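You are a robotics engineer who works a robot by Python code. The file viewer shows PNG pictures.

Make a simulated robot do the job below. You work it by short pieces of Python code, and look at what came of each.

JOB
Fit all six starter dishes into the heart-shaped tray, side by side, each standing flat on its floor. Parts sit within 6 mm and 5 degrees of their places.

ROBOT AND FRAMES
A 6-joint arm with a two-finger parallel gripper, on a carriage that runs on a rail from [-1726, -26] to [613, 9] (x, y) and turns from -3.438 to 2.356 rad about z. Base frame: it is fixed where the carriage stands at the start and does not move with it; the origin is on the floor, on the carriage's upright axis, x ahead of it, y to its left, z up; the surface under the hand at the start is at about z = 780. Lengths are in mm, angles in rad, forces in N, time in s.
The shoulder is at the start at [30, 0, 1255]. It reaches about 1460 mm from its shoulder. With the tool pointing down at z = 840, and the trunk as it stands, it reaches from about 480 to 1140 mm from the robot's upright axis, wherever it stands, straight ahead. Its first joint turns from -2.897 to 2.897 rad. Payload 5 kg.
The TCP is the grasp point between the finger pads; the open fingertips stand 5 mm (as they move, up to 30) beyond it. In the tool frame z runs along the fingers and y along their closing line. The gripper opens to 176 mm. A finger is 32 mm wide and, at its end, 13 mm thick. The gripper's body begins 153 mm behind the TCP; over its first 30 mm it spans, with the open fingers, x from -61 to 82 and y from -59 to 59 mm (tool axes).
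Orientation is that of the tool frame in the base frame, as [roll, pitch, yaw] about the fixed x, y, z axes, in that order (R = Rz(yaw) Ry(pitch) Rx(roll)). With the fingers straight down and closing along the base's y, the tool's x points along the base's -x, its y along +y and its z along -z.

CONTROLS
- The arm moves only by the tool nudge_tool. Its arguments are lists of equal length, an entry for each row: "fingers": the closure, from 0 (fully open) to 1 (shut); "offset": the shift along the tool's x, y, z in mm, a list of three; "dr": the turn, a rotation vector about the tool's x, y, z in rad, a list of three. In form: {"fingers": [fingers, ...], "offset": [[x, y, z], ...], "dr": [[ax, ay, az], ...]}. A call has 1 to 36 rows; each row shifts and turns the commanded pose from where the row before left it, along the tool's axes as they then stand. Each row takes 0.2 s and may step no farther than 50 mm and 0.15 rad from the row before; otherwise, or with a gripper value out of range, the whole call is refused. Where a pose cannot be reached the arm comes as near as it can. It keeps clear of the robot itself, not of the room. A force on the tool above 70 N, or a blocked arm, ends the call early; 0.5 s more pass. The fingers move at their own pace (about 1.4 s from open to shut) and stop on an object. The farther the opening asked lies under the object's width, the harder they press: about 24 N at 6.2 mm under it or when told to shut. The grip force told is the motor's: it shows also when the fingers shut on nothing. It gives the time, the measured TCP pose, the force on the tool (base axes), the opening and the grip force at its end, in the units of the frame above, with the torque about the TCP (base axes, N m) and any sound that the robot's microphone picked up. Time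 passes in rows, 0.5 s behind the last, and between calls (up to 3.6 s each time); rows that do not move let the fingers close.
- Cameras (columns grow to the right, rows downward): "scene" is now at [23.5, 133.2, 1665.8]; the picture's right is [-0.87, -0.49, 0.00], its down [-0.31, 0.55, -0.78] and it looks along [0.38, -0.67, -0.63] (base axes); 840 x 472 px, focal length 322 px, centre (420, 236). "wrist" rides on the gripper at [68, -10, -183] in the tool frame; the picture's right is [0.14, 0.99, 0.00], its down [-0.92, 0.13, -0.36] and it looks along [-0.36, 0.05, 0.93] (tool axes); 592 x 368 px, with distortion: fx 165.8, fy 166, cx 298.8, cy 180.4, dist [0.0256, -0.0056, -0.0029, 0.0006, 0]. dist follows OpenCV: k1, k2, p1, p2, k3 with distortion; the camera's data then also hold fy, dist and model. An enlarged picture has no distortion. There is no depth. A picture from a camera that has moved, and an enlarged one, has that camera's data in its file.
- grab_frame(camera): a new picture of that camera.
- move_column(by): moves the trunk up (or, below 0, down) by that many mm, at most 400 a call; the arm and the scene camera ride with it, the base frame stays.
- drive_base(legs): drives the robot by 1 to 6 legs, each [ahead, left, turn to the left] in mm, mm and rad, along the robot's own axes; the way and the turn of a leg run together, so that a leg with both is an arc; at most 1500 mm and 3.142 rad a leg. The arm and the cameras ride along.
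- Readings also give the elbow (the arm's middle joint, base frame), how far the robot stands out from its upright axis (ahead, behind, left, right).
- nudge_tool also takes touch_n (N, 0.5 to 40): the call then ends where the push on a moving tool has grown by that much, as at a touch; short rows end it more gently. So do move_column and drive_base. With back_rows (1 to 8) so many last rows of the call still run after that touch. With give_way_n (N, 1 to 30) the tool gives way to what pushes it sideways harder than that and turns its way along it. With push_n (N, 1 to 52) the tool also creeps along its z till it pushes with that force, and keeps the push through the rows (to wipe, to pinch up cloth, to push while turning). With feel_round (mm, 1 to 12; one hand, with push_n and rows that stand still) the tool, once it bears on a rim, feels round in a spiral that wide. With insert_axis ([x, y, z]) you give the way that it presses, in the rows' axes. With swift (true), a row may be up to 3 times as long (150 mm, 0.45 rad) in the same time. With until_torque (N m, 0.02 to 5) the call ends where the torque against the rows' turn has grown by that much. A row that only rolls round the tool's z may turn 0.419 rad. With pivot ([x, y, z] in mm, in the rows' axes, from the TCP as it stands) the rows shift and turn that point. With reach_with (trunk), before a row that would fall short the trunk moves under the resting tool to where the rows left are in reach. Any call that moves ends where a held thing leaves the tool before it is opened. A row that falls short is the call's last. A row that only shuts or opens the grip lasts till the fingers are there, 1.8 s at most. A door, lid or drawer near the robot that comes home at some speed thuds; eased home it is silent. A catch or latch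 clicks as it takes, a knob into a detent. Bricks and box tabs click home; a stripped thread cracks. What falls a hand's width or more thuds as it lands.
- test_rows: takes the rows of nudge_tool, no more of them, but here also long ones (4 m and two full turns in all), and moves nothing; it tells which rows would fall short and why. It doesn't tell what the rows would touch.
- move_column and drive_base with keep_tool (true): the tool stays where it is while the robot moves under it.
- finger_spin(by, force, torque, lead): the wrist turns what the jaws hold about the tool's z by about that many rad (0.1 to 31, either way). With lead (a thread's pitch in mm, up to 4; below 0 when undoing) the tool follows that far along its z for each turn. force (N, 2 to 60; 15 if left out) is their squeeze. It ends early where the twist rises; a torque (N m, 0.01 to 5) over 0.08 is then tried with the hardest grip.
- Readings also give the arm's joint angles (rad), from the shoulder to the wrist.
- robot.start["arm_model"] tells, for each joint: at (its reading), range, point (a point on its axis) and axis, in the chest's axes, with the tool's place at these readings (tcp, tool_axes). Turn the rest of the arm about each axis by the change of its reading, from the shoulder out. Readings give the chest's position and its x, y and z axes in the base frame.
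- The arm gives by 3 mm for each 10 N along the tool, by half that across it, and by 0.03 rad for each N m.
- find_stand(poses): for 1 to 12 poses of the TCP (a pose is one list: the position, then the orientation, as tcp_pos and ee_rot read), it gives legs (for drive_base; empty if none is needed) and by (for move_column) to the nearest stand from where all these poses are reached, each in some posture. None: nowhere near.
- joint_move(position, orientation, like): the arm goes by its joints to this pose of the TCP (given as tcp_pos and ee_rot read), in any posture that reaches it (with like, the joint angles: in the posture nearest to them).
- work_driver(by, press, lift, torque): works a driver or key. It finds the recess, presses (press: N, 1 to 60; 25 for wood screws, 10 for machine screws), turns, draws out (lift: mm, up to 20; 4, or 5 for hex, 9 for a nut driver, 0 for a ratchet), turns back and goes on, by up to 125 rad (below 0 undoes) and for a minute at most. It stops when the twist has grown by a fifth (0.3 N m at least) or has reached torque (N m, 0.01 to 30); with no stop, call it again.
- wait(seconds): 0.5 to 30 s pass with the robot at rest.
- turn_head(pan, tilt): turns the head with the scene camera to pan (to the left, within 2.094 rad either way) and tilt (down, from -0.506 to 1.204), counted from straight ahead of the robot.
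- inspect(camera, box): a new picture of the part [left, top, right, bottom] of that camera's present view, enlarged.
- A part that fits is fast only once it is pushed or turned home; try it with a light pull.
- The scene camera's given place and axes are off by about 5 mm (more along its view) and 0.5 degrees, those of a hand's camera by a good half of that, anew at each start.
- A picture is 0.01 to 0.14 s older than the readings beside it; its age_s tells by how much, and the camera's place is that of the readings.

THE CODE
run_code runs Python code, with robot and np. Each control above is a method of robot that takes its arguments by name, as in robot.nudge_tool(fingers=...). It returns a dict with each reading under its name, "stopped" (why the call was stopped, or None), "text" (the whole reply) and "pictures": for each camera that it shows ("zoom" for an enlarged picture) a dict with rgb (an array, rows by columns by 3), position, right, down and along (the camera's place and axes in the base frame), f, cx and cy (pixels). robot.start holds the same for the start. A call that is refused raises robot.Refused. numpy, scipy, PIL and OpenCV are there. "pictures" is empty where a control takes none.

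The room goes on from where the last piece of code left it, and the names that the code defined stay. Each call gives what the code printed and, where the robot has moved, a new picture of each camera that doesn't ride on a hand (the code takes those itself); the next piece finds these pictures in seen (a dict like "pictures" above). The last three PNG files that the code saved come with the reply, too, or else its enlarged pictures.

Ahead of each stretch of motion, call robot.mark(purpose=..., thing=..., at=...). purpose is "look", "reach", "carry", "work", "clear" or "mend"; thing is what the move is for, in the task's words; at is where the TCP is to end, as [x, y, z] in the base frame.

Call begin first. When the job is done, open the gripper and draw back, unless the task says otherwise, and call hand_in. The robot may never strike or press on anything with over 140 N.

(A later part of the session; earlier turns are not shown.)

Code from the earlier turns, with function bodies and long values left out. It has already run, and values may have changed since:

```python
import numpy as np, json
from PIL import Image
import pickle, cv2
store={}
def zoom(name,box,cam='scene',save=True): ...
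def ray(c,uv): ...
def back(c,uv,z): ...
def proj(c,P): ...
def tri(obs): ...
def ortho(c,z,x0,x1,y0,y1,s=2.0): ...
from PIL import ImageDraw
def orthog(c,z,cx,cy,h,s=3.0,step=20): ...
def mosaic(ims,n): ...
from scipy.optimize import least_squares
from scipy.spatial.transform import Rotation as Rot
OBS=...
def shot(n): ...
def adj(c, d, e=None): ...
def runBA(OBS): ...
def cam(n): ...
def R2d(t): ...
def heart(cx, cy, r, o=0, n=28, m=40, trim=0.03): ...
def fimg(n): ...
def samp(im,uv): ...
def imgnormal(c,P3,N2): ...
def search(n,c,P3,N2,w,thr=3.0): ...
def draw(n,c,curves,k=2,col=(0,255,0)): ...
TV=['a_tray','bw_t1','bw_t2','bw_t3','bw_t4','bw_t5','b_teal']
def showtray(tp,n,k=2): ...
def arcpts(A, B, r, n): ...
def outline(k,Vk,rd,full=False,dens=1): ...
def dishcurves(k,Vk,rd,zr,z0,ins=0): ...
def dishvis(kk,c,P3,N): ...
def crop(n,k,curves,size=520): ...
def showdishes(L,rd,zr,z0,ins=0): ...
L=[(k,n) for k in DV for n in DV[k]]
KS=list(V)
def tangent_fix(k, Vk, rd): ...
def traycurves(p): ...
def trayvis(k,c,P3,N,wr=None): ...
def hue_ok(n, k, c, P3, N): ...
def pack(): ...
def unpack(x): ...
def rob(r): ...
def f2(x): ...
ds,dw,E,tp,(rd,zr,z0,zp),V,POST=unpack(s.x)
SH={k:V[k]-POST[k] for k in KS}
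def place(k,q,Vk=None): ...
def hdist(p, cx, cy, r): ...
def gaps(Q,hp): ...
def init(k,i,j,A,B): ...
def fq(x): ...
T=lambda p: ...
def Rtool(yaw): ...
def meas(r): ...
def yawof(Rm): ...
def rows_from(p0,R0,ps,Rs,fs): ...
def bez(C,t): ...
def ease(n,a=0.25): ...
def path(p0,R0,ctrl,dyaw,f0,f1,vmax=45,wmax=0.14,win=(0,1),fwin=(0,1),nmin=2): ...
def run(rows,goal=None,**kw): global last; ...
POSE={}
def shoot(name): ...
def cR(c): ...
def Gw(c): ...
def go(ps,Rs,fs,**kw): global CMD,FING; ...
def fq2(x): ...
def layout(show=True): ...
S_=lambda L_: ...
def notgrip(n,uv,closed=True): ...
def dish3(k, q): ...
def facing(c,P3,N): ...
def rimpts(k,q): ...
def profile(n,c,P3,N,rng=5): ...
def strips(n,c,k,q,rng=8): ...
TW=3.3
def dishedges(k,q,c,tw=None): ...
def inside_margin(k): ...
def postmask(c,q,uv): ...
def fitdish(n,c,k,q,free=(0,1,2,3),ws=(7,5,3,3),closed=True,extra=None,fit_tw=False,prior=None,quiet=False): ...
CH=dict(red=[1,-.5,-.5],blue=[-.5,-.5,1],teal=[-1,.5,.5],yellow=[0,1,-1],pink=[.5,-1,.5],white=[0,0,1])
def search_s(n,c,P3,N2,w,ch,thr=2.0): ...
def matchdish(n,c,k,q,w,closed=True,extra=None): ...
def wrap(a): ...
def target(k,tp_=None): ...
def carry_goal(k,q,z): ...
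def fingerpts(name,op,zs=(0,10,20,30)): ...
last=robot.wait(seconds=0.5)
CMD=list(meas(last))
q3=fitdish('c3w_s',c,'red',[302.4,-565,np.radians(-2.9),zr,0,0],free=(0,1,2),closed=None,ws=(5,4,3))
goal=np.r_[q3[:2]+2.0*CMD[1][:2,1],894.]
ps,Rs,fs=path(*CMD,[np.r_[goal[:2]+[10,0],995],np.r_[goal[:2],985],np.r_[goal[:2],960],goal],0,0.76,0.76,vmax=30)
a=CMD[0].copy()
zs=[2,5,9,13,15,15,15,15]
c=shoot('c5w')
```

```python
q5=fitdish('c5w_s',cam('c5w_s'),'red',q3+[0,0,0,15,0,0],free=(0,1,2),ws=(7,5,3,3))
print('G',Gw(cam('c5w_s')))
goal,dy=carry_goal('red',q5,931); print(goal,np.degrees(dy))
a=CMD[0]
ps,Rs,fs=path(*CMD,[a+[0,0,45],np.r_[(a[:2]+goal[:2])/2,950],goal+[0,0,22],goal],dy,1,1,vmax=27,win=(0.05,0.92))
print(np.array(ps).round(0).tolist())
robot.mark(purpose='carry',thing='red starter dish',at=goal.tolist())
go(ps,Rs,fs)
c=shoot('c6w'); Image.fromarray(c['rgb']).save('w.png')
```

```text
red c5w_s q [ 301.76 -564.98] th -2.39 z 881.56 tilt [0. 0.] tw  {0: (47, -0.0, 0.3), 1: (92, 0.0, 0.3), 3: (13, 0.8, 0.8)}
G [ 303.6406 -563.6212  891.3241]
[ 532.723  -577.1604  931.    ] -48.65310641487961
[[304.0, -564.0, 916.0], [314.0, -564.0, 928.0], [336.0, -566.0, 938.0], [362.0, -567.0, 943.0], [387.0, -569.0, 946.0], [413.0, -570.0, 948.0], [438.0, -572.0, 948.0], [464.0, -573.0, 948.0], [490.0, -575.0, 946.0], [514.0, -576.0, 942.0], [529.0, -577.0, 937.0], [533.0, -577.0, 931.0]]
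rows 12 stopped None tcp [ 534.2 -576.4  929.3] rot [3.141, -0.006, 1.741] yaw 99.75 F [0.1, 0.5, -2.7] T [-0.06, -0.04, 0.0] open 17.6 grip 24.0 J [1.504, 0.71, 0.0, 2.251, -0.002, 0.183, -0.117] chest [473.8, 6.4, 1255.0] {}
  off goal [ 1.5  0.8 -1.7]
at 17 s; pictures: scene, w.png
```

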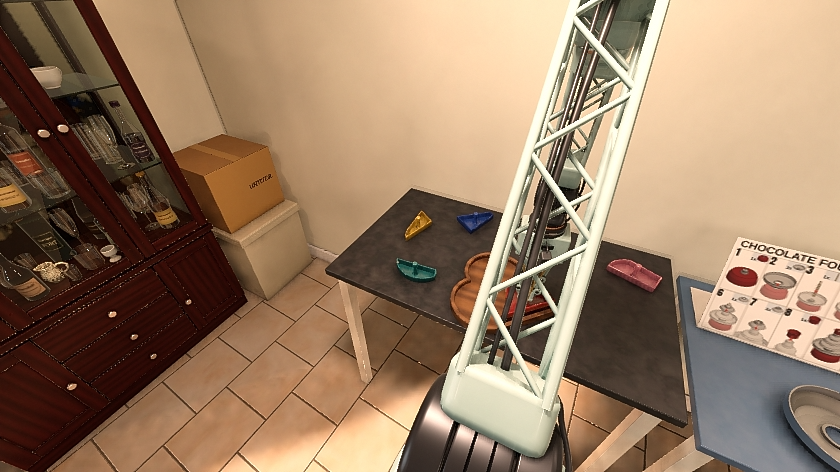

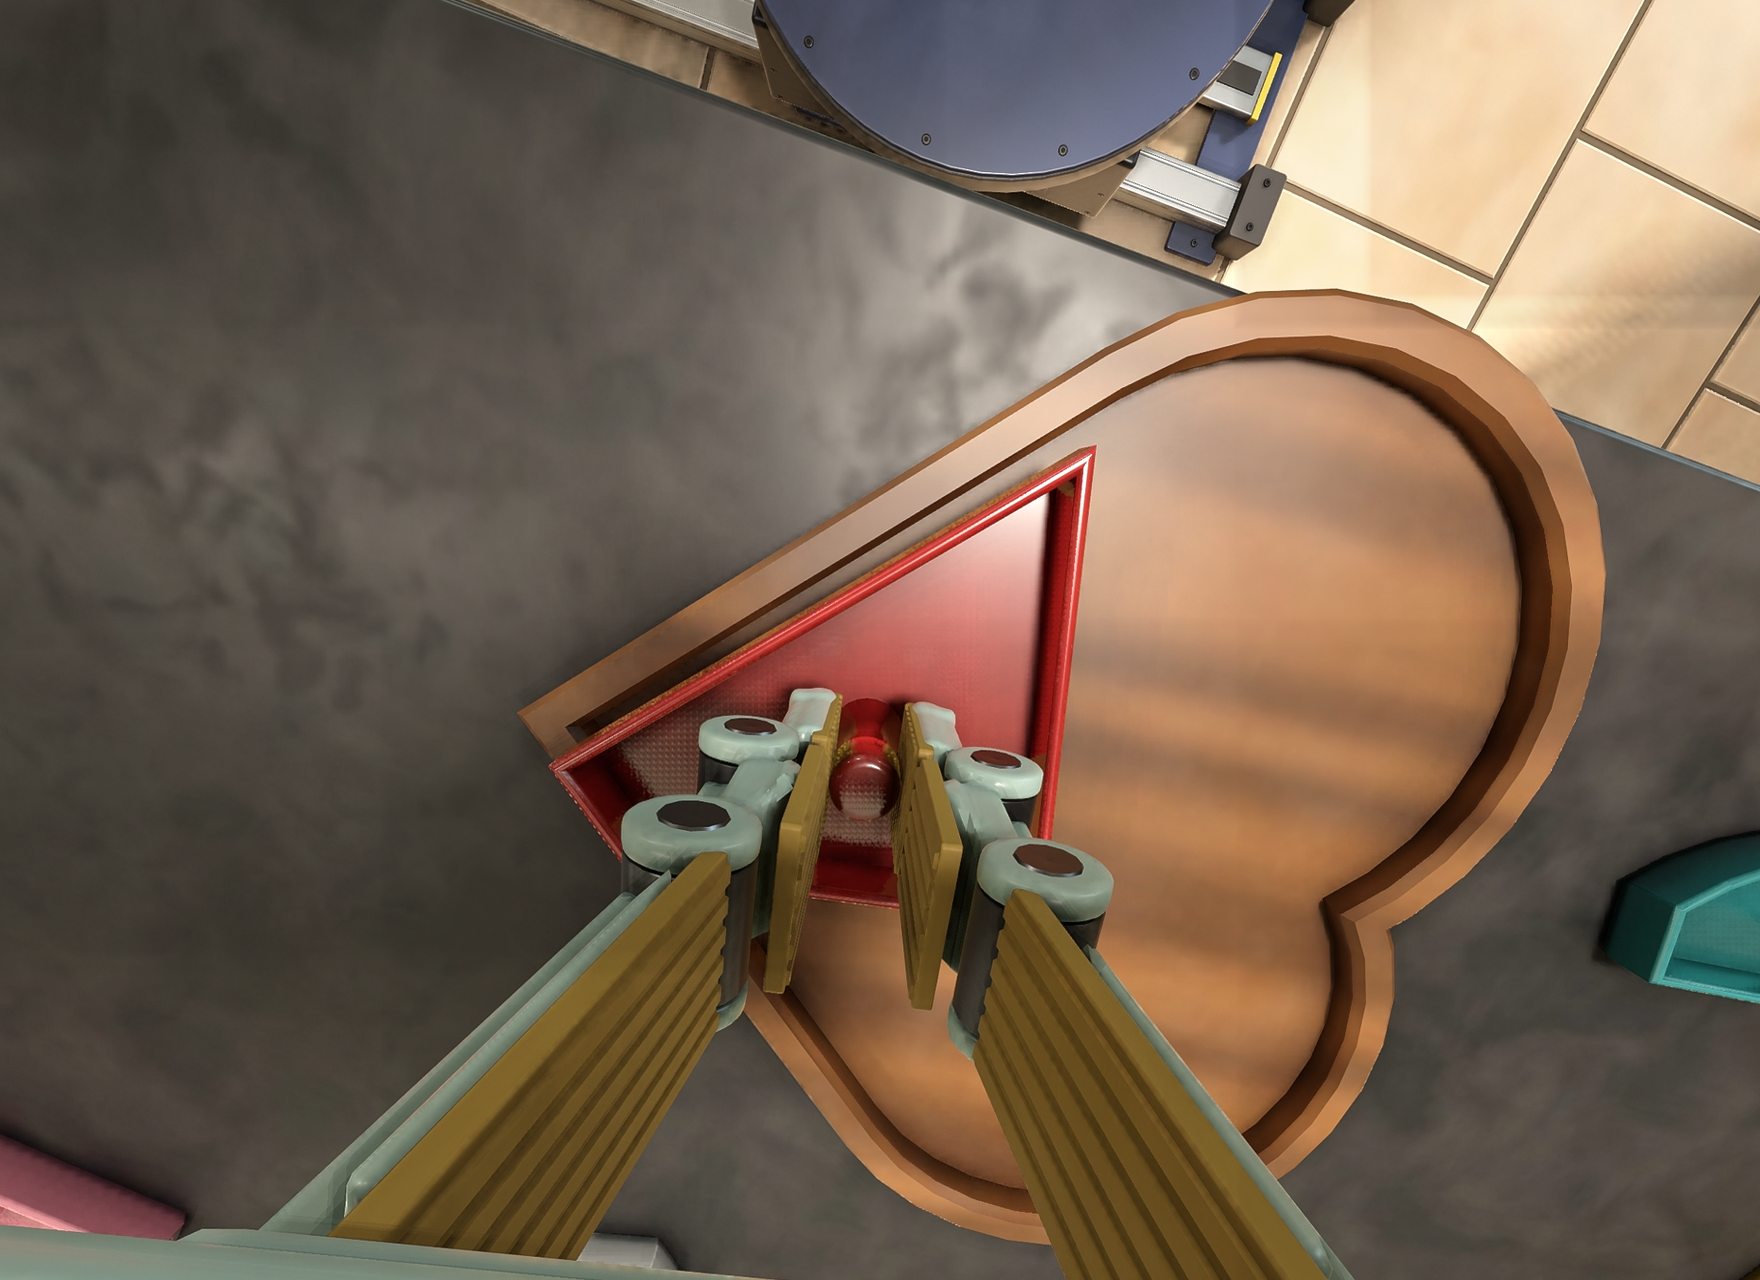

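```python
RHO=1.0
def Rq(q): return Rot.from_rotvec([q[4],q[5],0]).as_matrix()@Rot.from_rotvec([0,0,q[2]]).as_matrix()
def dcurves(k,Sk,q,c,rd_,tw,h,dens=1):
    p,N,ids=outline(k,Sk,rd_,dens=dens); Rm=Rq(q); o=np.array([q[0],q[1],q[3]])
    P3=np.c_[p,np.zeros(len(p))]@Rm.T+o; N3=np.c_[N,np.zeros(len(N))]@Rm.T; Nw=N3[:,:2]; f_=facing(c,P3,Nw); e=RHO*(1+abs(f_)-np.sqrt(1+f_*f_))
    return dict(out=P3-N3*e[:,None],inn=P3-N3*(tw-e)[:,None],base=P3-Rm[:,2]*h),Nw,f_,ids
def dmatch(n,c,k,q,w,closed,extra=None,dens=1,usebase=True):
    C,N,f_,ids=dcurves(k,SH[k],q,c,rd,TW,HD,dens); out=[]
    p,N0,_=outline(k,SH[k],rd,dens=dens); pf=outline(k,SH[k],rd,True,6)[0]
    im_=np.linalg.norm((p-N0*TW)[:,None]-pf[None],axis=2).min(1)>TW-0.2
    for kk in C:
        X=C[kk]; uv=proj(c,X)
        if kk=='inn': u,nr,ok=search(n,c,X,N,w,thr=3); ok&=(f_>0.03)&im_
        else: u,nr,ok=search_s(n,c,X,N,w,CH[k]); ok&=(f_<-0.02) if kk=='out' else (f_>0.12)&usebase
        ok&=postmask(c,q,uv)
        if n.endswith('_s'): ok&=notgrip(n,uv,closed)&(uv[:,1]<1215)&(uv[:,0]>15)&(uv[:,1]>15)&(uv[:,0]<1745)
        else: ok&=hue_ok(n,k,c,X+[0,0,5 if kk=='base' else 0]+np.c_[N,0*f_]*(3 if kk=='inn' else 0),N)
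        if extra is not None: ok&=extra(uv)
        if ok.sum()>2: out.append((kk,ok,u[ok],nr[ok]))
    return out
def dishmask(c,k,q,grow=2.0):
    p,N,_=outline(k,SH[k],rd,True); p=p+N*grow; Rm=Rq(q); o=np.array([q[0],q[1],q[3]])
    pts=np.vstack([np.c_[p,np.full(len(p),z)]@Rm.T+o for z in(0,-HD)]); hull=cv2.convexHull(proj(c,pts).astype(np.float32))
    return lambda uv: np.array([cv2.pointPolygonTest(hull,(float(a),float(b)),False)<0 for a,b in uv])&postmask(c,q,uv)
def trayvis(k,c,P3,N):
    f=facing(c,P3,N); wr=c['position'][2]<1550
    return {'floor':f<-0.2,'cham':(f<-0.2)|((f>-0.05)&(f<0.08)&wr),'itop':((f<0.08)&wr)|((f>0.5)&wr),'otop':(f<-1.2),'sh':((f>-0.6)&(f<-0.02))|(f>0.3)}[k]
def tmatch(n,c,w,closed,masks=(),tp_=None):
    out=[]
    for kk,(P3,N) in traycurves(tp if tp_ is None else tp_).items():
        u,nr,ok=search(n,c,P3,N,w); ok&=trayvis(kk,c,P3,N); uv=proj(c,P3)
        if n.endswith('_s'): ok&=notgrip(n,uv,closed)&(uv[:,1]<1215)
        for m in masks: ok&=m(uv)
        if ok.sum()>2: out.append((kk,ok,u[ok],nr[ok]))
    return out
HD=20.0; TW=3.6
c=cam('c6w_s')
T=target('red'); q6=np.r_[T[:2]+[1,0],T[2],zr+37,0,0]
cur=list(dcurves('red',SH['red'],q6,c,rd,TW,HD)[0].values())[:1]+[P3[trayvis(kk,c,P3,N)] for kk,(P3,N) in traycurves(tp).items()]
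draw('c6w_s',c,cur,1.5).crop((750,400,2450,1900)).save('m1.png')
```

```text
at 17 s; pictures: m1.png
```

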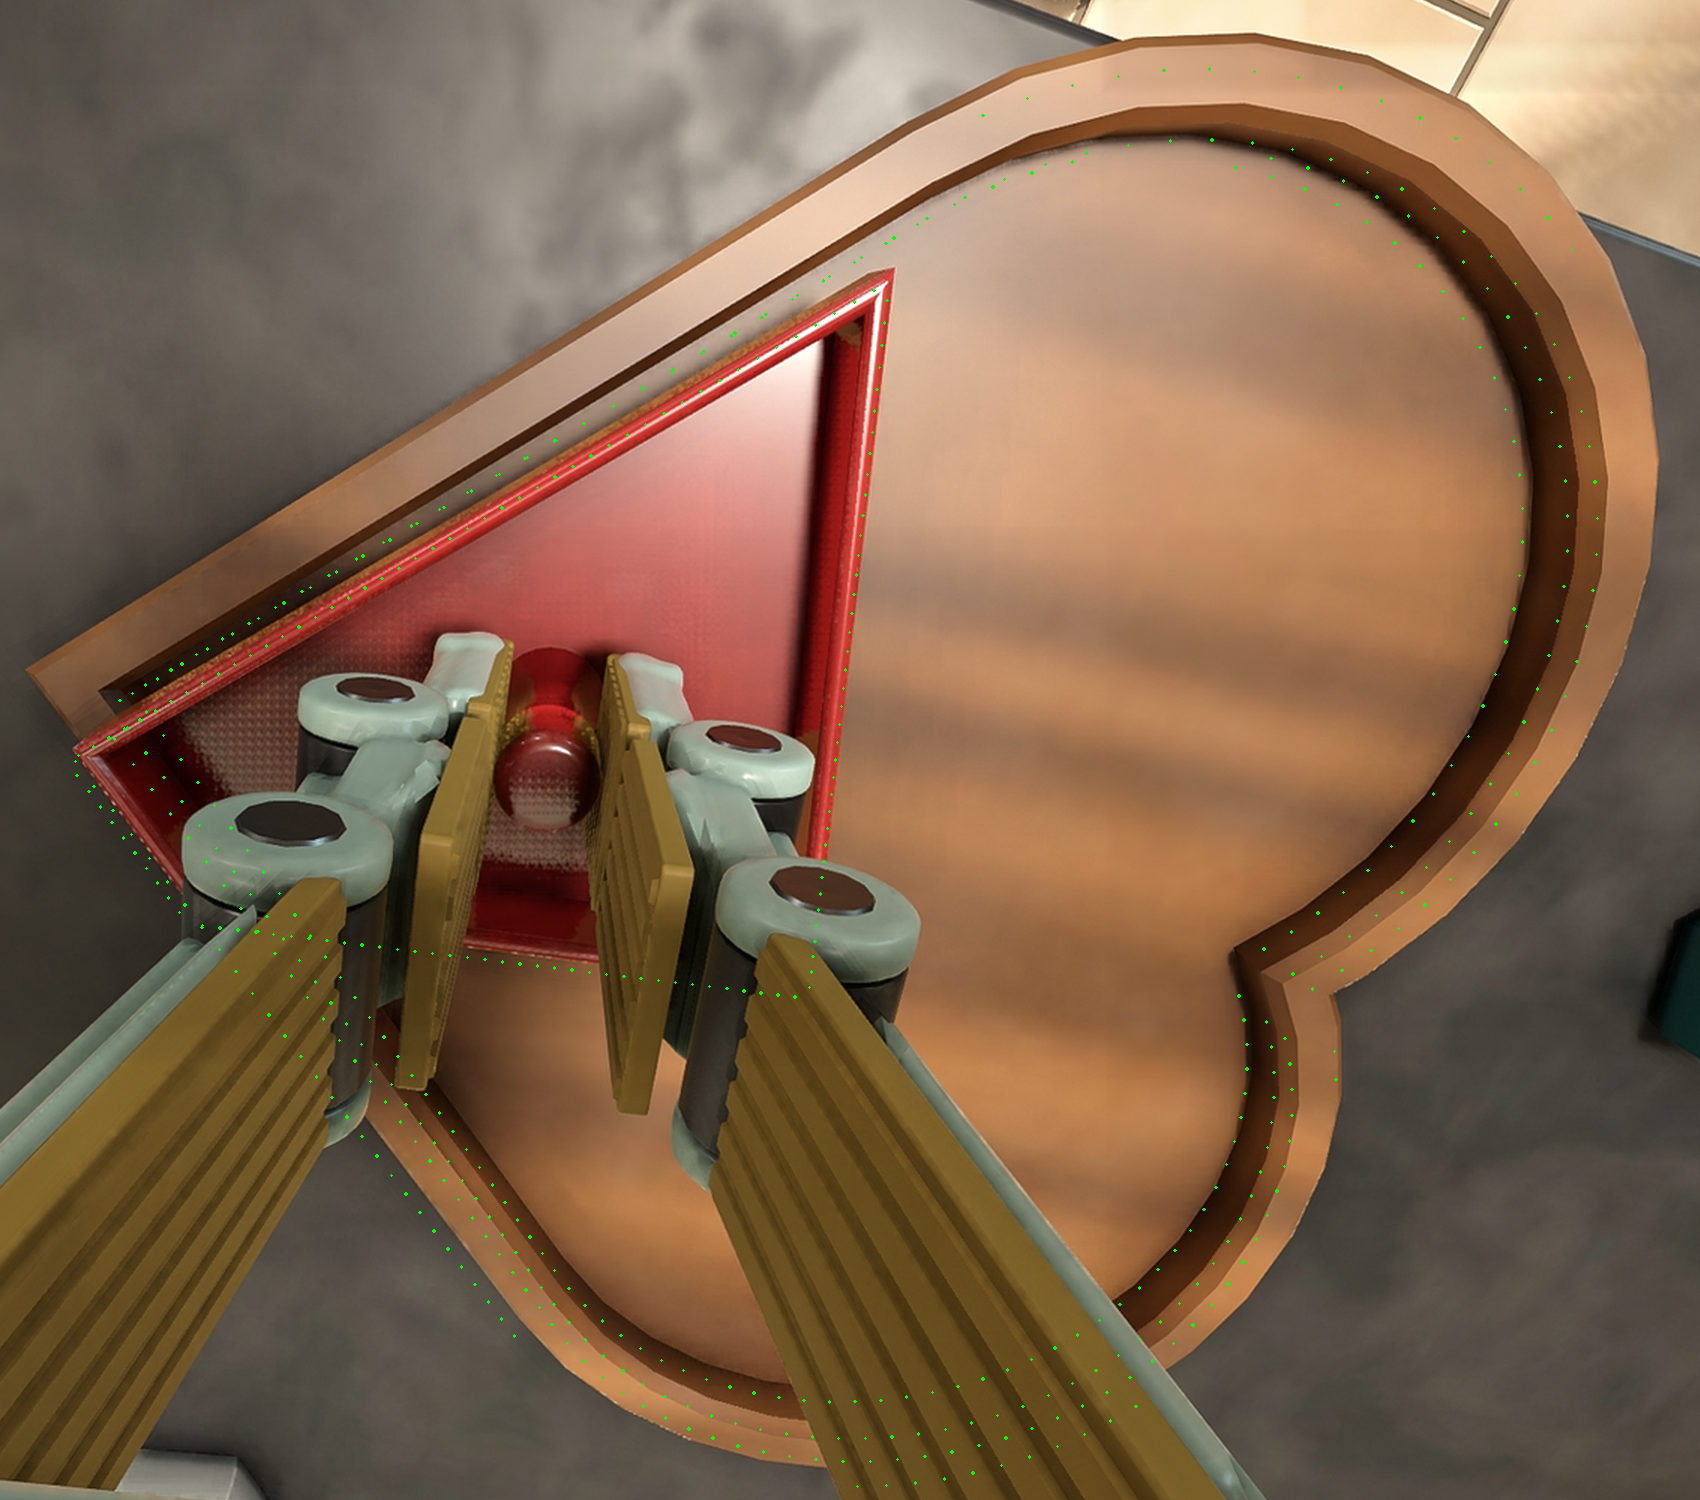

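```python
def score(n,c,P3,N):
    uv,nr,_=imgnormal(c,P3,N); im=fimg(n); return np.sqrt(np.linalg.norm(samp(im,uv+1.5*nr)-samp(im,uv-1.5*nr),axis=1))
def coarse_tray(n,c,closed,masks=(),rng=7,dzs=(-4,-2,0,2,4)):
    Ps=[];Ns=[]
    for kk,(P3,N) in traycurves(tp).items():
        uv=proj(c,P3); ok=trayvis(kk,c,P3,N)&notgrip(n,uv,closed)&(uv[:,1]<1200)&(uv[:,1]>20)&(uv[:,0]>20)&(uv[:,0]<1740)
        for m in masks: ok&=m(uv)
        Ps.append(P3[ok]);Ns.append(N[ok])
    P3=np.vstack(Ps);N=np.vstack(Ns); best=[]
    for dz in dzs:
        for dx in np.arange(-rng,rng+.1,.7):
            for dy in np.arange(-rng,rng+.1,.7): best.append((score(n,c,P3+[dx,dy,dz],N).mean(),dx,dy,dz))
    best.sort(reverse=True); return np.array(best[0][1:]),best[0][0],len(P3)
def coarse_dish(n,c,k,q,closed,rng=5,ths=(0,),extra=None):
    best=[]
    for th in ths:
        qq=np.array(q,float); qq[2]+=th; C,N,f_,ids=dcurves(k,SH[k],qq,c,rd,TW,HD); X=np.where((f_>0)[:,None],C['inn'],C['out']); uv=proj(c,X)
        ok=notgrip(n,uv,closed)&postmask(c,qq,uv)&(uv[:,1]<1200)&(uv[:,0]>20)&(uv[:,0]<1740)&(uv[:,1]>20)
        if extra is not None: ok&=extra(uv)
        X=X[ok];N=N[ok];inn=f_[ok]>0; im=fimg(n); uv0,nr,_=imgnormal(c,X,N)
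        for dx in np.arange(-rng,rng+.1,.5):
            for dy in np.arange(-rng,rng+.1,.5):
                uv=proj(c,X+[dx,dy,0]); d=samp(im,uv-1.8*nr)-samp(im,uv+1.8*nr)
                best.append((np.where(inn,np.sqrt(np.linalg.norm(d,axis=1))*0.7,np.sqrt(np.maximum(d@np.array(CH[k]),0))).mean(),dx,dy,th))
    best.sort(reverse=True); _,dx,dy,th=best[0]; return np.array(q,float)+[dx,dy,th,0,0,0]
for n,cl,ms in(('c6w_s',True,[dishmask(cam('c6w_s'),'red',q6,5)]),('c3w_s',True,[]),('c1w_s',False,[])):
    print(n,coarse_tray(n,cam(n),cl,ms))
print(coarse_dish('c6w_s',cam('c6w_s'),'red',q6,True,ths=(-.01,0,.01))-q6)
qw=np.r_[POST['white'],0,zr,0,0]
print(coarse_dish('c3w_s',cam('c3w_s'),'white',qw,True)-qw)
p,Rm=POSE['c6w']; c=store['c6w_s']; print(Rm.T@(c['position']-p), Rot.from_matrix(Rm.T@cR(c)).as_rotvec(),c['position'])
```

```text
c6w_s (array([-1.4,  5.6,  0. ]), np.float64(6.4690167369250435), 231)
c3w_s (array([-3.5,  0.7,  4. ]), np.float64(6.548274812835206), 105)
c1w_s (array([-0.7,  0.7,  0. ]), np.float64(7.814703406356802), 64)
[-0.5  3.   0.   0.   0.   0. ]
[-2.5  0.5  0.   0.   0.   0. ]
[  67.7791   -8.8264 -183.5019] [-0.3035 -0.2657  1.4125] [ 514.1 -512.2 1113.2]
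at 17 s; pictures: none, as the robot has not moved
```

```python
MOUNT=np.array([68.0,-9.4,-182.9])
def basecam(n):
    c=dict(store[n]); s_=shot(n)
    if s_ in POSE and s_!='c3w':
        p,Rm=POSE[s_]; c['position']=(np.array(c['position'])+p+Rm@MOUNT)/2
    return c
def cam(n): return adj(basecam(n),dw if shot(n).endswith('w') else ds,E.get(shot(n)))
def shiftE(n,d):
    s_=shot(n); E[s_]=E.get(s_,np.zeros(6)).copy(); E[s_][:3]+=cR(cam(n)).T@np.array(d)
# states: name -> [dish, q, ztie]; ztie: 'tab','in', None (free)
ST={k+'0':[k,np.r_[POST[k],0,zr,0,0],'tab'] for k in KS}
ST['red1']=['red',q3.copy(),'tab']
VIEW={}   # view -> dict(closed, states, tray)
for k,n in L: VIEW.setdefault(n,dict(closed=None,st=[],tray=False))['st'].append(k+'0')
for n in TV+['c1_tray','c1_tray2']: VIEW.setdefault(n,dict(closed=None,st=[],tray=False))['tray']=True
E['c1']=np.zeros(6)
for n,cl,ms in(('c6w_s',True,[dishmask(cam('c6w_s'),'red',q6,5)]),('c3w_s',True,[]),('c1w_s',False,[])):
    d,_,_=coarse_tray(n,cam(n),cl,ms,dzs=(0,)) if n!='c3w_s' else (np.array([-1.,0.5,0]),0,0)
    print(n,d); shiftE(n,-d)
VIEW['c1w_s']=dict(closed=False,st=['red0','white0'],tray=True)
VIEW['c3w_s']=dict(closed=True,st=['red1','white0'],tray=True)
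ST['red1'][1]=coarse_dish('c3w_s',cam('c3w_s'),'red',q3,True)
ST['red6']=['red',coarse_dish('c6w_s',cam('c6w_s'),'red',q6+[1,-3,0,0,0,0],True,ths=(-.01,0,.01)),None]
VIEW['c6w_s']=dict(closed=True,st=['red6'],tray=True,held='red6')
ST['red4']=['red',coarse_dish('c4w_s',cam('c4w_s'),'red',q3,True),'tab']; VIEW['c4w_s']=dict(closed=True,st=['red4'],tray=False,held='red4')
ST['red2']=['red',coarse_dish('c2w_s',cam('c2w_s'),'red',ST['red0'][1],True),'tab']; VIEW['c2w_s']=dict(closed=True,st=['red2'],tray=False,held='red2')
for s_ in('c2w','c4w'): E[s_]=np.zeros(6)
ZT=846.3
def wood(n,uv):
    im=fimg(n); R_,G_,B_=samp(im,uv).T; return R_>1.12*G_
def matches(n,w):
    v=VIEW[n]; c=cam(n); out=[]; hm=[dishmask(c,*ST[v['held']][:2])] if v.get('held') else []
    if v['tray']:
        ms=[dishmask(c,*ST[s_][:2]) for s_ in v['st']]
        if not n.endswith('_s') and not shot(n).endswith('w'): ms=ms+[lambda uv:np.all([samp(fimg(n),uv+o).sum(1)<480 for o in([6,0],[-6,0],[0,0])],0)]
        out+=[(n,'tray')+m for m in tmatch(n,c,w,v['closed'],ms)]
    for s_ in v['st']:
        k,q,zt=ST[s_]; ex=hm[0] if hm and s_!=v['held'] else None
        out+=[(n,s_)+m for m in dmatch(n,c,k,q,w,v['closed'],ex,usebase=(zt!='in'))]
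    return out
from scipy.sparse import lil_matrix
def BA(ws=(5,4,3),verbose=True):
    global ds,dw,tp,rd,TW,HD,ZT,zr,zp
    for w in ws:
        M=[m for n in VIEW for m in matches(n,w if n.endswith('_s') else min(w,3))]
        shots=sorted({shot(n) for n in VIEW}|{shot(n) for n in OBS}); idx={}; x0=[]
        def add(name,v): idx[name]=np.arange(len(x0),len(x0)+len(v)); x0.extend(v)
        add('ds',ds);add('dw',dw);add('tp',tp);add('g',[rd,TW,HD,ZT,zp-ZT])
        for s_ in shots: add('E'+s_,E.get(s_,np.zeros(6)))
        for k in KS: add('S'+k,SH[k].ravel())
        for s_,(k,q,zt) in ST.items(): add('q'+s_,q)
        x0=np.array(x0)
        def getq(x,s_):
            q=x[idx['q'+s_]].copy(); zt=ST[s_][2]; g=x[idx['g']]
            if zt: q[3]=(g[3] if zt=='tab' else x[idx['tp']][7])+g[2]; q[4:]=0
            return q
        def getc(x,n): return adj(BC[n],x[idx['dw' if shot(n).endswith('w') else 'ds']],x[idx['E'+shot(n)]])
        BC={n:basecam(n) for n in set(VIEW)|set(OBS)}
        blocks=[]
        from itertools import groupby
        for (n,s_),ms in groupby(M,key=lambda m:m[:2]):
            ms=list(ms); dep=['dw' if shot(n).endswith('w') else 'ds','E'+shot(n)]+(['tp'] if s_=='tray' else ['g','q'+s_,'S'+ST[s_][0]]+(['tp'] if ST[s_][2]=='in' else []))
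            def fb(x,n=n,s_=s_,ms=ms,raw=False):
                c=getc(x,n); g=x[idx['g']]
                if s_=='tray': C={a:b[0] for a,b in traycurves(x[idx['tp']]).items()}
                else: k=ST[s_][0]; C=dcurves(k,x[idx['S'+k]].reshape(-1,2),getq(x,s_),c,*g[:3])[0]
                r=[((proj(c,C[kk][ok])-u)*nr).sum(1) for _,_,kk,ok,u,nr in ms]
                if raw: return r
                return np.concatenate([rob(a/(1.8 if m[2]=='base' else 0.8))*min(1,np.sqrt((12 if n.endswith('_s') else 5)/len(a))) for a,m in zip(r,ms)])
            blocks.append((fb,dep,n,s_,ms))
        for n,v in list(OBS.items())+list(POBS.items()):
            for k in KS:
                kp=k[0].upper()+'p'; s_=v.get('state',{}).get(k,k+'0')
                if kp in v:
                    BC[n]=basecam(n)
                    blocks.append((lambda x,n=n,s_=s_,uv=v[kp]:(proj(getc(x,n),[getq(x,s_)[[0,1,3]]+[0,0,x[idx['g']][4]-x[idx['g']][2]]])[0]-uv)/1.2,['dw' if shot(n).endswith('w') else 'ds','E'+shot(n),'g','q'+s_]))
        blocks.append((lambda x:np.r_[x[idx['ds']]/[4,4,7,.007,.007,.007],x[idx['dw']]/[2.5,2.5,3.5,.004,.004,.004]],['ds','dw']))
        for s_ in shots: blocks.append((lambda x,s_=s_:x[idx['E'+s_]]/np.array([.7,.7,.7,.0012,.0012,.0012])/(2 if s_ in('a','aw') else 1),['E'+s_]))
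        for k in KS: blocks.append((lambda x,k=k:np.r_[tangent_fix(k,x[idx['S'+k]].reshape(-1,2),x[idx['g']][0]),(x[idx['S'+k]]-SH[k].ravel())/5,x[idx['q'+k+'0']][2]/1e-4],['S'+k,'g','q'+k+'0']))
        for s_ in ST: blocks.append((lambda x,s_=s_:np.r_[x[idx['q'+s_]][4:]/.005,(x[idx['q'+s_]][:4]-ST[s_][1][:4])/[10,10,.1,5]],['q'+s_]))
        F=lambda x:np.concatenate([b[0](x) for b in blocks])
        def J(x):
            Js=[]
            for b in blocks:
                r0=b[0](x); Jb=np.zeros((len(r0),len(x)))
                for j in np.concatenate([idx[d] for d in b[1]]):
                    xx=x.copy(); xx[j]+=1e-5; Jb[:,j]=(b[0](xx)-r0)/1e-5
                Js.append(Jb)
            return np.vstack(Js)
        s=least_squares(F,x0,J,x_scale='jac',max_nfev=8); x=s.x
        ds,dw,tp=x[idx['ds']],x[idx['dw']],x[idx['tp']]; rd,TW,HD,ZT,hp=x[idx['g']]; zr=ZT+HD; zp=ZT+hp
        for s_ in shots: E[s_]=x[idx['E'+s_]]
        for k in KS: SH[k]=x[idx['S'+k]].reshape(-1,2)
        for s_ in ST: ST[s_][1]=getq(x,s_)
    sd=np.sqrt(np.diag(np.linalg.pinv(s.jac.T@s.jac)))
    print('ds',ds,'\ndw',dw,sd[idx['dw']],'\ntp',tp.round(3),'\n sd',sd[idx['tp']].round(2),'\ng',x[idx['g']],sd[idx['g']])
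    if verbose:
        for s_ in shots: print(s_,E[s_][:3].round(1),(E[s_][3:]*1000).round(1),end=' | ')
        print()
        for b in blocks:
            if len(b)>2 and b[2].endswith('_s'): print(b[2],b[3],[(m[2],len(r),float(np.median(r).round(1)),float(np.median(abs(r)).round(1))) for m,r in zip(b[4],b[0](x,raw=True))])
    for s_ in ST: q=ST[s_][1]; print(s_,q[:2].round(1),np.degrees(q[2]).round(2),q[3].round(1),np.degrees(q[4:]).round(2),end=' | ')
POBS={'c1w_s':dict(Rp=(875,712)),'c3w_s':dict(Rp=(716,312),Wp=(227,1167),state=dict(red='red1')),'c2w_s':dict(Rp=(865.5,778),state=dict(red='red2'))}
import time; t0=time.time(); BA(); print(time.time()-t0)
```

```text
c6w_s [-2.1  5.6  0. ]
c3w_s [-1.   0.5  0. ]
c1w_s [0.  0.7 0. ]
ds [-2.9795  1.1502  5.5064  0.0009 -0.0018  0.0011] 
dw [3.9924 2.3188 0.0339 0.0036 0.0037 0.0006] [0.7711 1.1277 2.2834 0.001  0.0011 0.0019] 
tp [ 447.3   -605.579    0.049  198.901   64.971   94.461   11.565  854.759  867.016  873.796    0.469    2.251] 
 sd [0.75 0.73 0.   0.48 0.17 0.23 0.1  2.47 2.46 2.46 0.1  0.18] 
g [ 89.6472   2.0523  21.7727 845.4419  49.0131] [0.5101 0.1469 0.2599 2.4671 0.3555]
a [ 0.6  0.7 -0.8] [ 0.5  0.  -1. ] | aw [-0.2  0.4  0.1] [-0.1 -0.8 -0.2] | b [-0.4  0.1 -0.1] [ 0.1  0.1 -0.3] | bw [0.7 0.2 0.3] [0.1 1.6 0.3] | c1 [ 0.1 -0.2  0.3] [-0.2 -0.1  0.6] | c1w [-0.1 -0.4  0.5] [-0.4 -0.   0.7] | c2w [ 0.   0.5 -1.4] [-0.1  0.   0. ] | c3w [-0.5 -0.4 -0.1] [ 0.7 -0.6 -1.1] | c4w [ 0.  -0.3  0.7] [ 0.3 -0.1 -0. ] | c6w [ 0.2  0.4 -0. ] [-0.1 -0.4  0.1] | 
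c1w_s tray [('itop', 21, -0.0, 0.2), ('sh', 47, 0.0, 0.2)]
c1w_s red0 [('out', 60, -0.1, 0.2), ('inn', 46, -0.1, 0.2)]
c1w_s white0 [('out', 25, 0.2, 0.5), ('inn', 34, -0.0, 0.2), ('base', 40, 0.7, 0.9)]
c3w_s tray [('floor', 20, 0.1, 1.1), ('cham', 24, -0.3, 1.3), ('itop', 27, -0.3, 0.4), ('sh', 14, 0.4, 0.4)]
c3w_s red1 [('out', 57, -0.0, 0.0)]
c3w_s white0 [('out', 26, -0.2, 0.3), ('inn', 49, -0.7, 1.0), ('base', 19, 0.6, 0.6)]
c6w_s tray [('floor', 56, -0.1, 1.1), ('cham', 89, -0.2, 0.7), ('itop', 100, 0.4, 0.5), ('sh', 31, -0.3, 0.4)]
c6w_s red6 [('out', 43, 0.0, 0.1), ('inn', 46, -0.0, 0.3)]
c4w_s red4 [('out', 42, -0.0, 0.1), ('inn', 46, -0.0, 0.2)]
c2w_s red2 [('out', 43, 0.0, 0.6), ('inn', 44, 0.0, 0.2), ('base', 47, 1.4, 1.4)]
red0 [ 291.7 -562.6] 0.0 867.2 [0. 0.] | blue0 [ 826.5 -928.3] 0.0 867.2 [0. 0.] | teal0 [ 901.7 -550.1] -0.0 867.2 [0. 0.] | white0 [ 507.7 -913.3] -0.0 867.2 [0. 0.] | pink0 [ 231.9 -904.5] -0.0 867.2 [0. 0.] | yellow0 [1021.7 -789.6] 0.0 867.2 [0. 0.] | red1 [ 303.6 -563.6] -2.64 867.2 [0. 0.] | red6 [ 535.9 -576.5] -51.02 902.7 [-0.02 -0.15] | red4 [ 304.7 -562.8] -2.46 867.2 [0. 0.] | red2 [ 293.7 -562.8] -0.0 867.2 [0. 0.] | 55.23279333114624
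at 17 s; pictures: none, as the robot has not moved
```

```python
def strips(n,c,k,q,rng=8):
    P3,N,ids=dish3(k,q); s,pr=profile(n,c,P3,N,rng); im=pr.transpose(1,0,2)[::-1].clip(0,255).astype(np.uint8)
    im=cv2.resize(im,None,fx=5,fy=3,interpolation=cv2.INTER_NEAREST); h=im.shape[0]
    im[h//2,::4]=[0,255,0]
    for j in(1,2,3,4,-1,-2): im[h//2+12*j,::24]=[0,255,255]
    for j in np.where(np.diff(ids))[0]: im[:,5*j+5]=255
    f_=facing(c,P3,N); I=Image.fromarray(im); d=ImageDraw.Draw(I)
    for e in set(ids): j=np.where(ids==e)[0]; d.text((5*j[0]+4,2),'%s e%d f%.2f'%(n,e,f_[j].mean()),fill='yellow')
    return I
ims=[strips(n,cam(n),*ST[s_][:2]) for n,s_ in(('c1w_s','red0'),('c2w_s','red2'),('c3w_s','red1'),('c4w_s','red4'),('c6w_s','red6'),('c3w_s','white0'))]
mosaic(ims,1).save('m1.png')
c=cam('c6w_s')
cur=[P3[trayvis(kk,c,P3,N)] for kk,(P3,N) in traycurves(tp).items()]
draw('c6w_s',c,cur,1.5).crop((750,400,2450,1900)).save('m2.png')
```

```text
at 17 s; pictures: m1.png, m2.png
```

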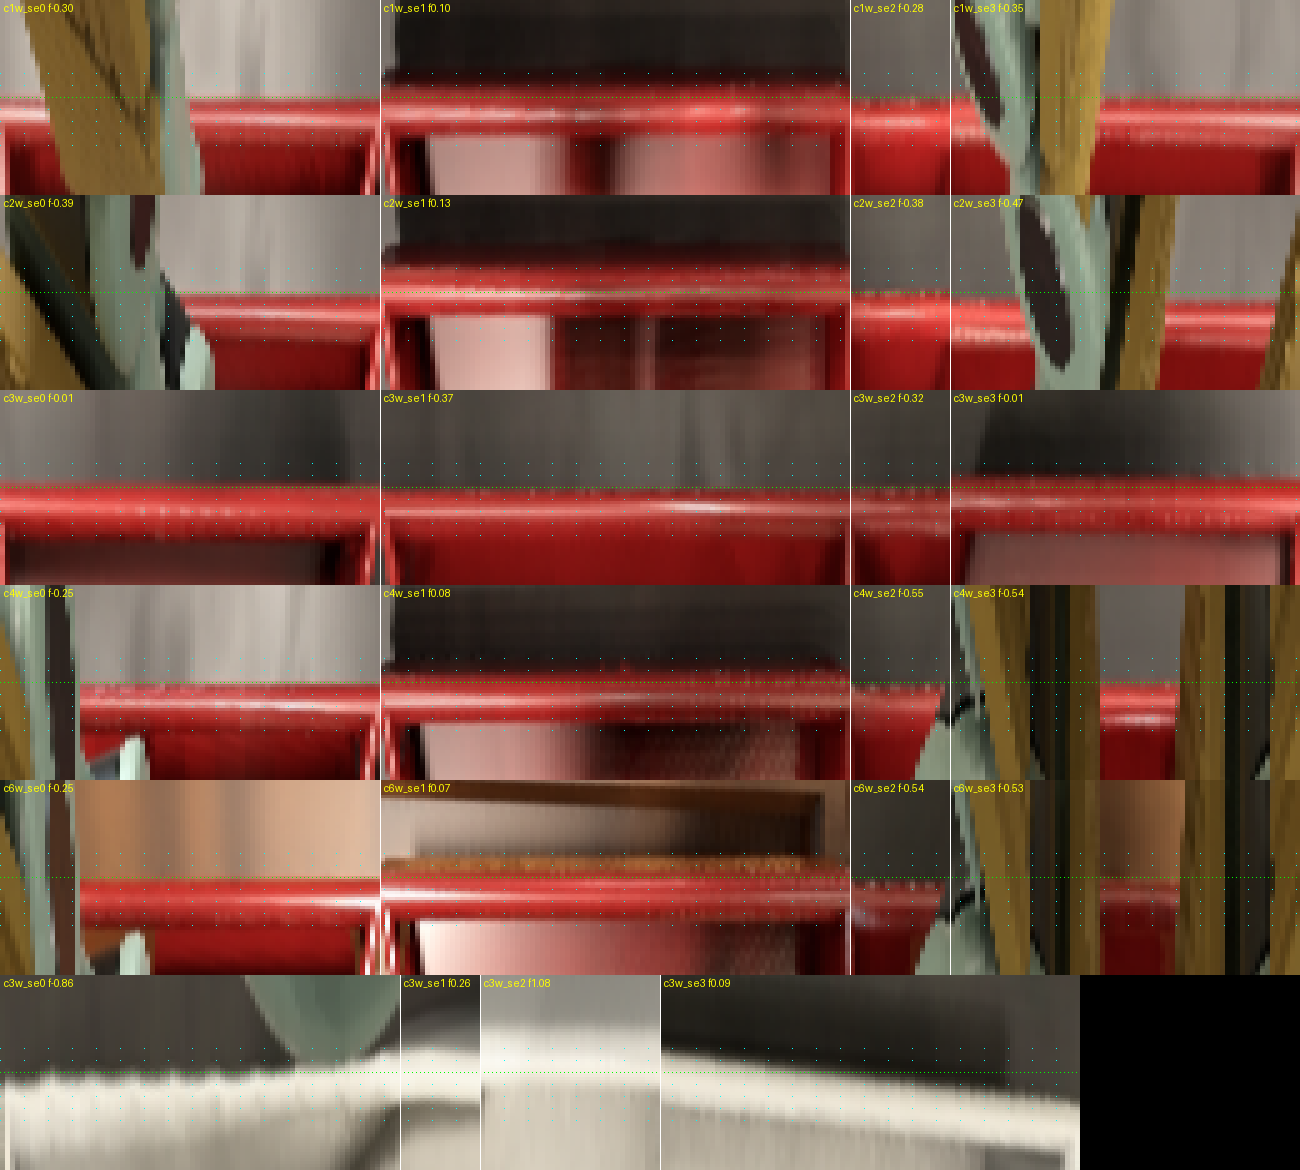

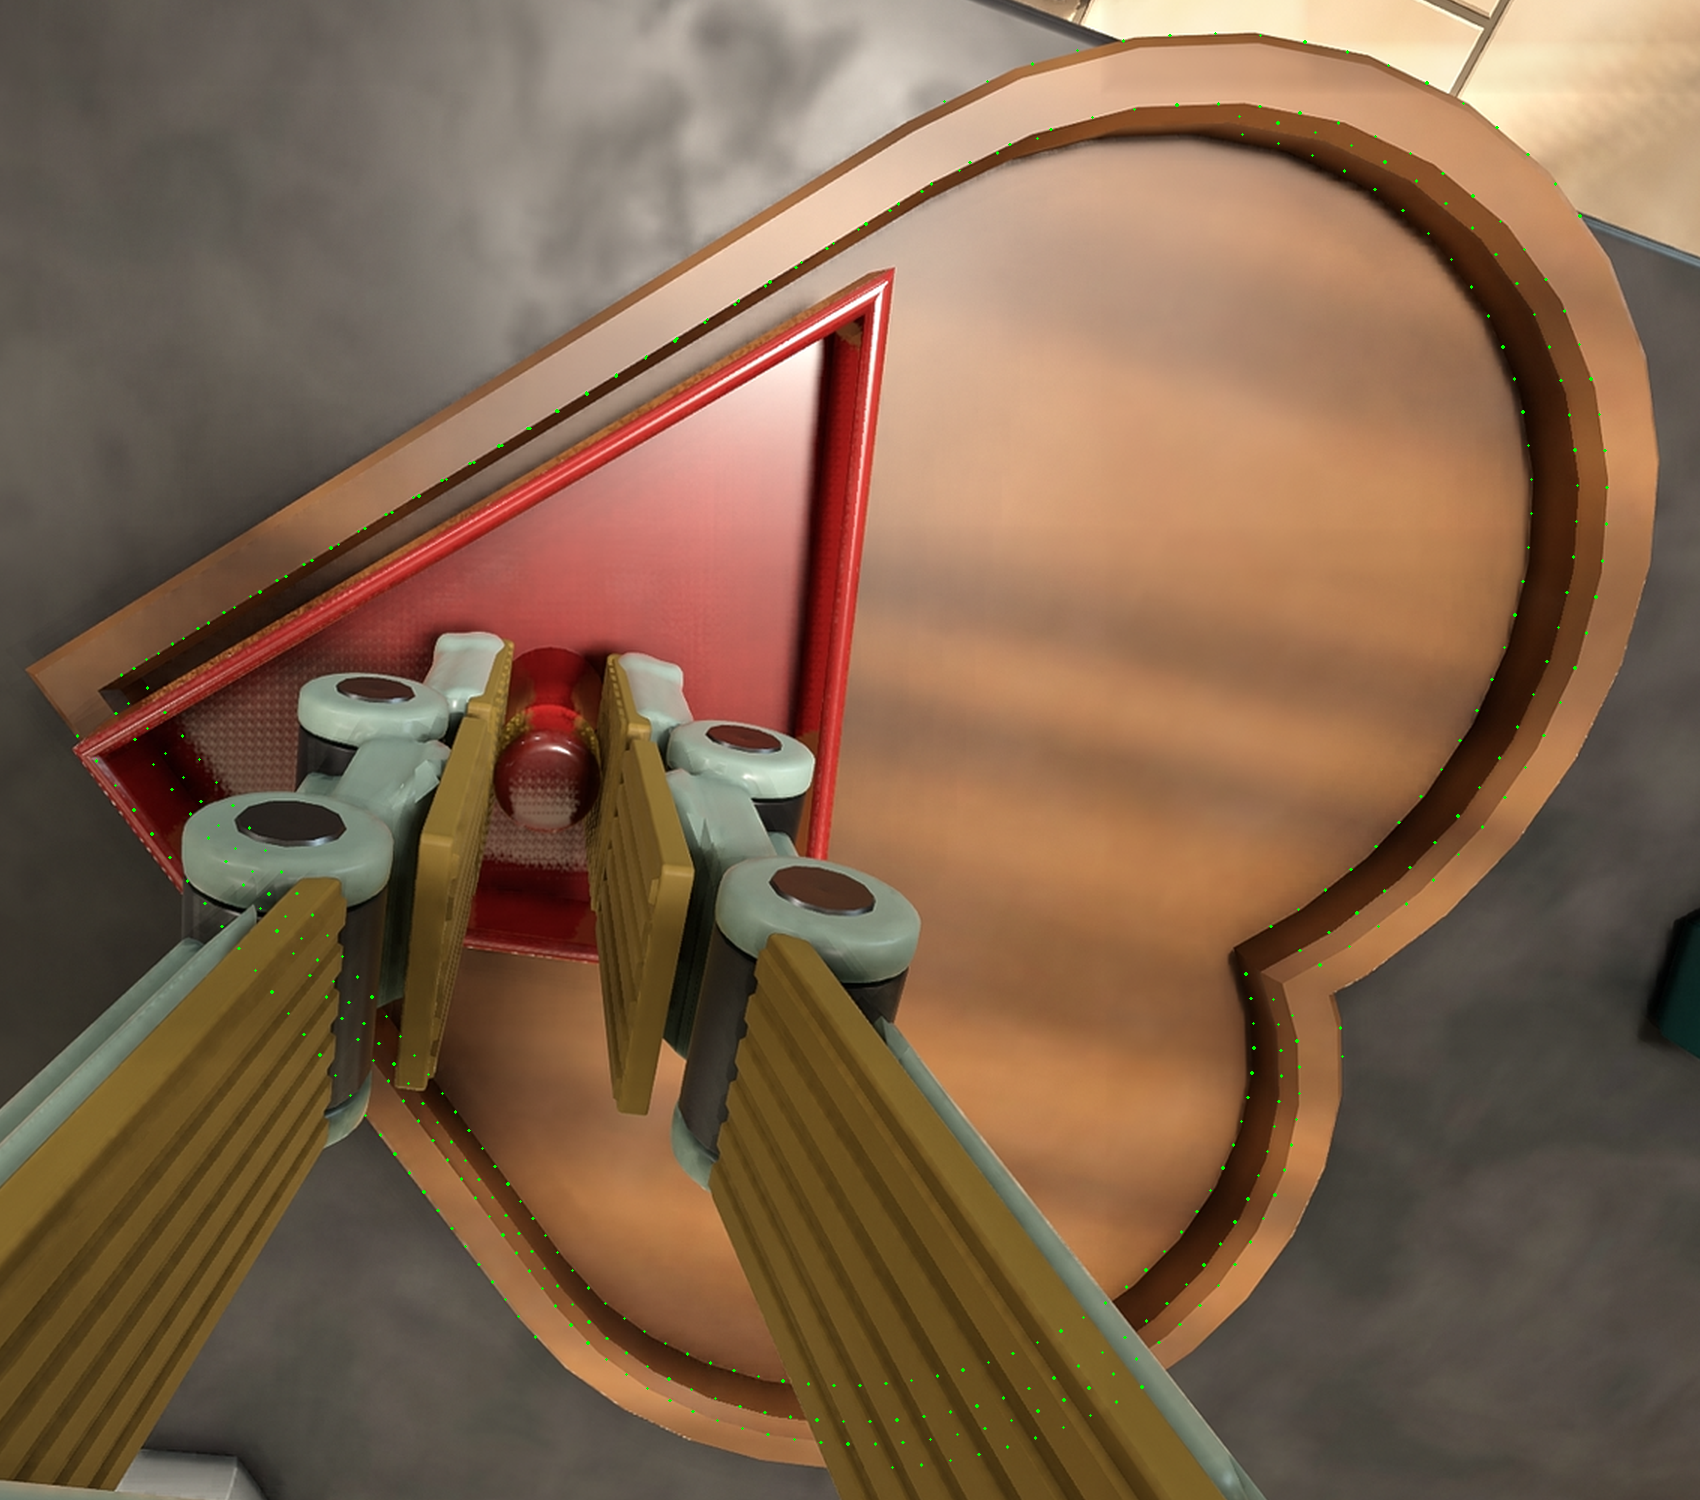

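```python
import matplotlib; matplotlib.use('Agg'); import matplotlib.pyplot as plt
def fs_diagram(n,ax,masks=(),closed=True,half=None):
    c=cam(n); q,N=heart(*tp[3:6],0,n=120,m=260); sel=np.ones(len(q),bool) if half is None else (q[:,1]*half>0)
    Rm=R2d(tp[2]); P3=np.c_[q@Rm.T+tp[:2],np.full(len(q),tp[9])]; N=N@Rm.T
    s=np.arange(-22,18,0.15); pts=P3[:,None]+s[None,:,None]*np.c_[N,0*N[:,0]][:,None]; uv=proj(c,pts.reshape(-1,3)); col=samp(fimg(n),uv)/255
    f_=facing(c,pts.reshape(-1,3),np.repeat(N,len(s),0)); H,W=store[n]['rgb'].shape[:2]
    ok=(uv[:,0]>0)&(uv[:,0]<W)&(uv[:,1]>0)&(uv[:,1]<H)&np.repeat(sel,len(s))
    if n.endswith('_s'): ok&=notgrip(n,uv,closed)
    ax.scatter(f_[ok],np.tile(s,len(q))[ok],c=col[ok].clip(0,1),s=3,marker='s',linewidths=0); ax.grid(alpha=.25); ax.set_title(n); ax.set_yticks(range(-22,18,2))
fig,axs=plt.subplots(2,2,figsize=(17,14))
fs_diagram('c6w_s',axs[0,0],half=1); fs_diagram('c6w_s',axs[0,1],half=-1); fs_diagram('c3w_s',axs[1,0],half=1)
for n in('bw_t5','bw_t3','bw_t1'): fs_diagram(n,axs[1,1],half=1)
plt.tight_layout(); plt.savefig('m1.png',dpi=100)
```

```text
Traceback (most recent call last):
  File "code30", line 2, in <module>
    import matplotlib; matplotlib.use('Agg'); import matplotlib.pyplot as plt
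    ^^^^^^^^^^^^^^^^^
ModuleNotFoundError: No module named 'matplotlib'
at 17 s; pictures: none, as the robot has not moved
```

```python
def fs_diagram(ns,closed=True,half=None,fr=(-1.3,0.7),lines=()):
    Wd,Hd=840,720; im=np.zeros((Hd,Wd,3),np.uint8); X=lambda f_:(f_-fr[0])/(fr[1]-fr[0])*Wd; Y=lambda s:(16-s)*18
    for n in ns:
        c=cam(n); q,N=heart(*tp[3:6],0,n=200,m=700); sel=np.ones(len(q),bool) if half is None else (q[:,1]*half>0)
        Rm=R2d(tp[2]); P3=np.c_[q@Rm.T+tp[:2],np.full(len(q),tp[9])]; N=N@Rm.T
        s=np.arange(-23.9,15.9,0.05); pts=P3[:,None]+s[None,:,None]*np.c_[N,0*N[:,0]][:,None]; uv=proj(c,pts.reshape(-1,3)); col=samp(fimg(n),uv)
        f_=facing(c,pts.reshape(-1,3),np.repeat(N,len(s),0)); H,W=store[n]['rgb'].shape[:2]
        ok=(uv[:,0]>0)&(uv[:,0]<W)&(uv[:,1]>0)&(uv[:,1]<H)&np.repeat(sel,len(s))&(X(f_)>0)&(X(f_)<Wd-3)
        if n.endswith('_s'): ok&=notgrip(n,uv,closed)
        for o in(0,1,2): im[Y(np.tile(s,len(q))[ok]).astype(int),X(f_[ok]).astype(int)+o]=col[ok].clip(0,255)
    I=Image.fromarray(im); d=ImageDraw.Draw(I)
    for s in range(-22,16,2):
        d.text((2,Y(s)-5),str(s),fill='yellow')
        for f_ in np.arange(-1.2,0.7,0.1): d.point((X(f_),Y(s)),fill='cyan')
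    for f_ in np.arange(-1.2,0.7,0.2): d.text((X(f_)-8,2),'%.1f'%f_,fill='yellow')
    d.line([(X(0),15),(X(0),Hd)],fill=(0,120,120)); d.text((30,20),str(ns)+str(half),fill='white')
    for o,dz in lines:
        for f_ in np.arange(fr[0],fr[1],0.04): x,y=X(f_),Y(o+dz*f_); d.ellipse([x-1,y-1,x+1,y+1],fill=(0,255,0))
    return I
mosaic([fs_diagram(['c6w_s'],half=1),fs_diagram(['c6w_s'],half=-1),fs_diagram(['c3w_s'],half=1),fs_diagram(['bw_t5','bw_t3','bw_t1'],half=1)],2).save('m1.png')
```

```text
at 17 s; pictures: m1.png
```

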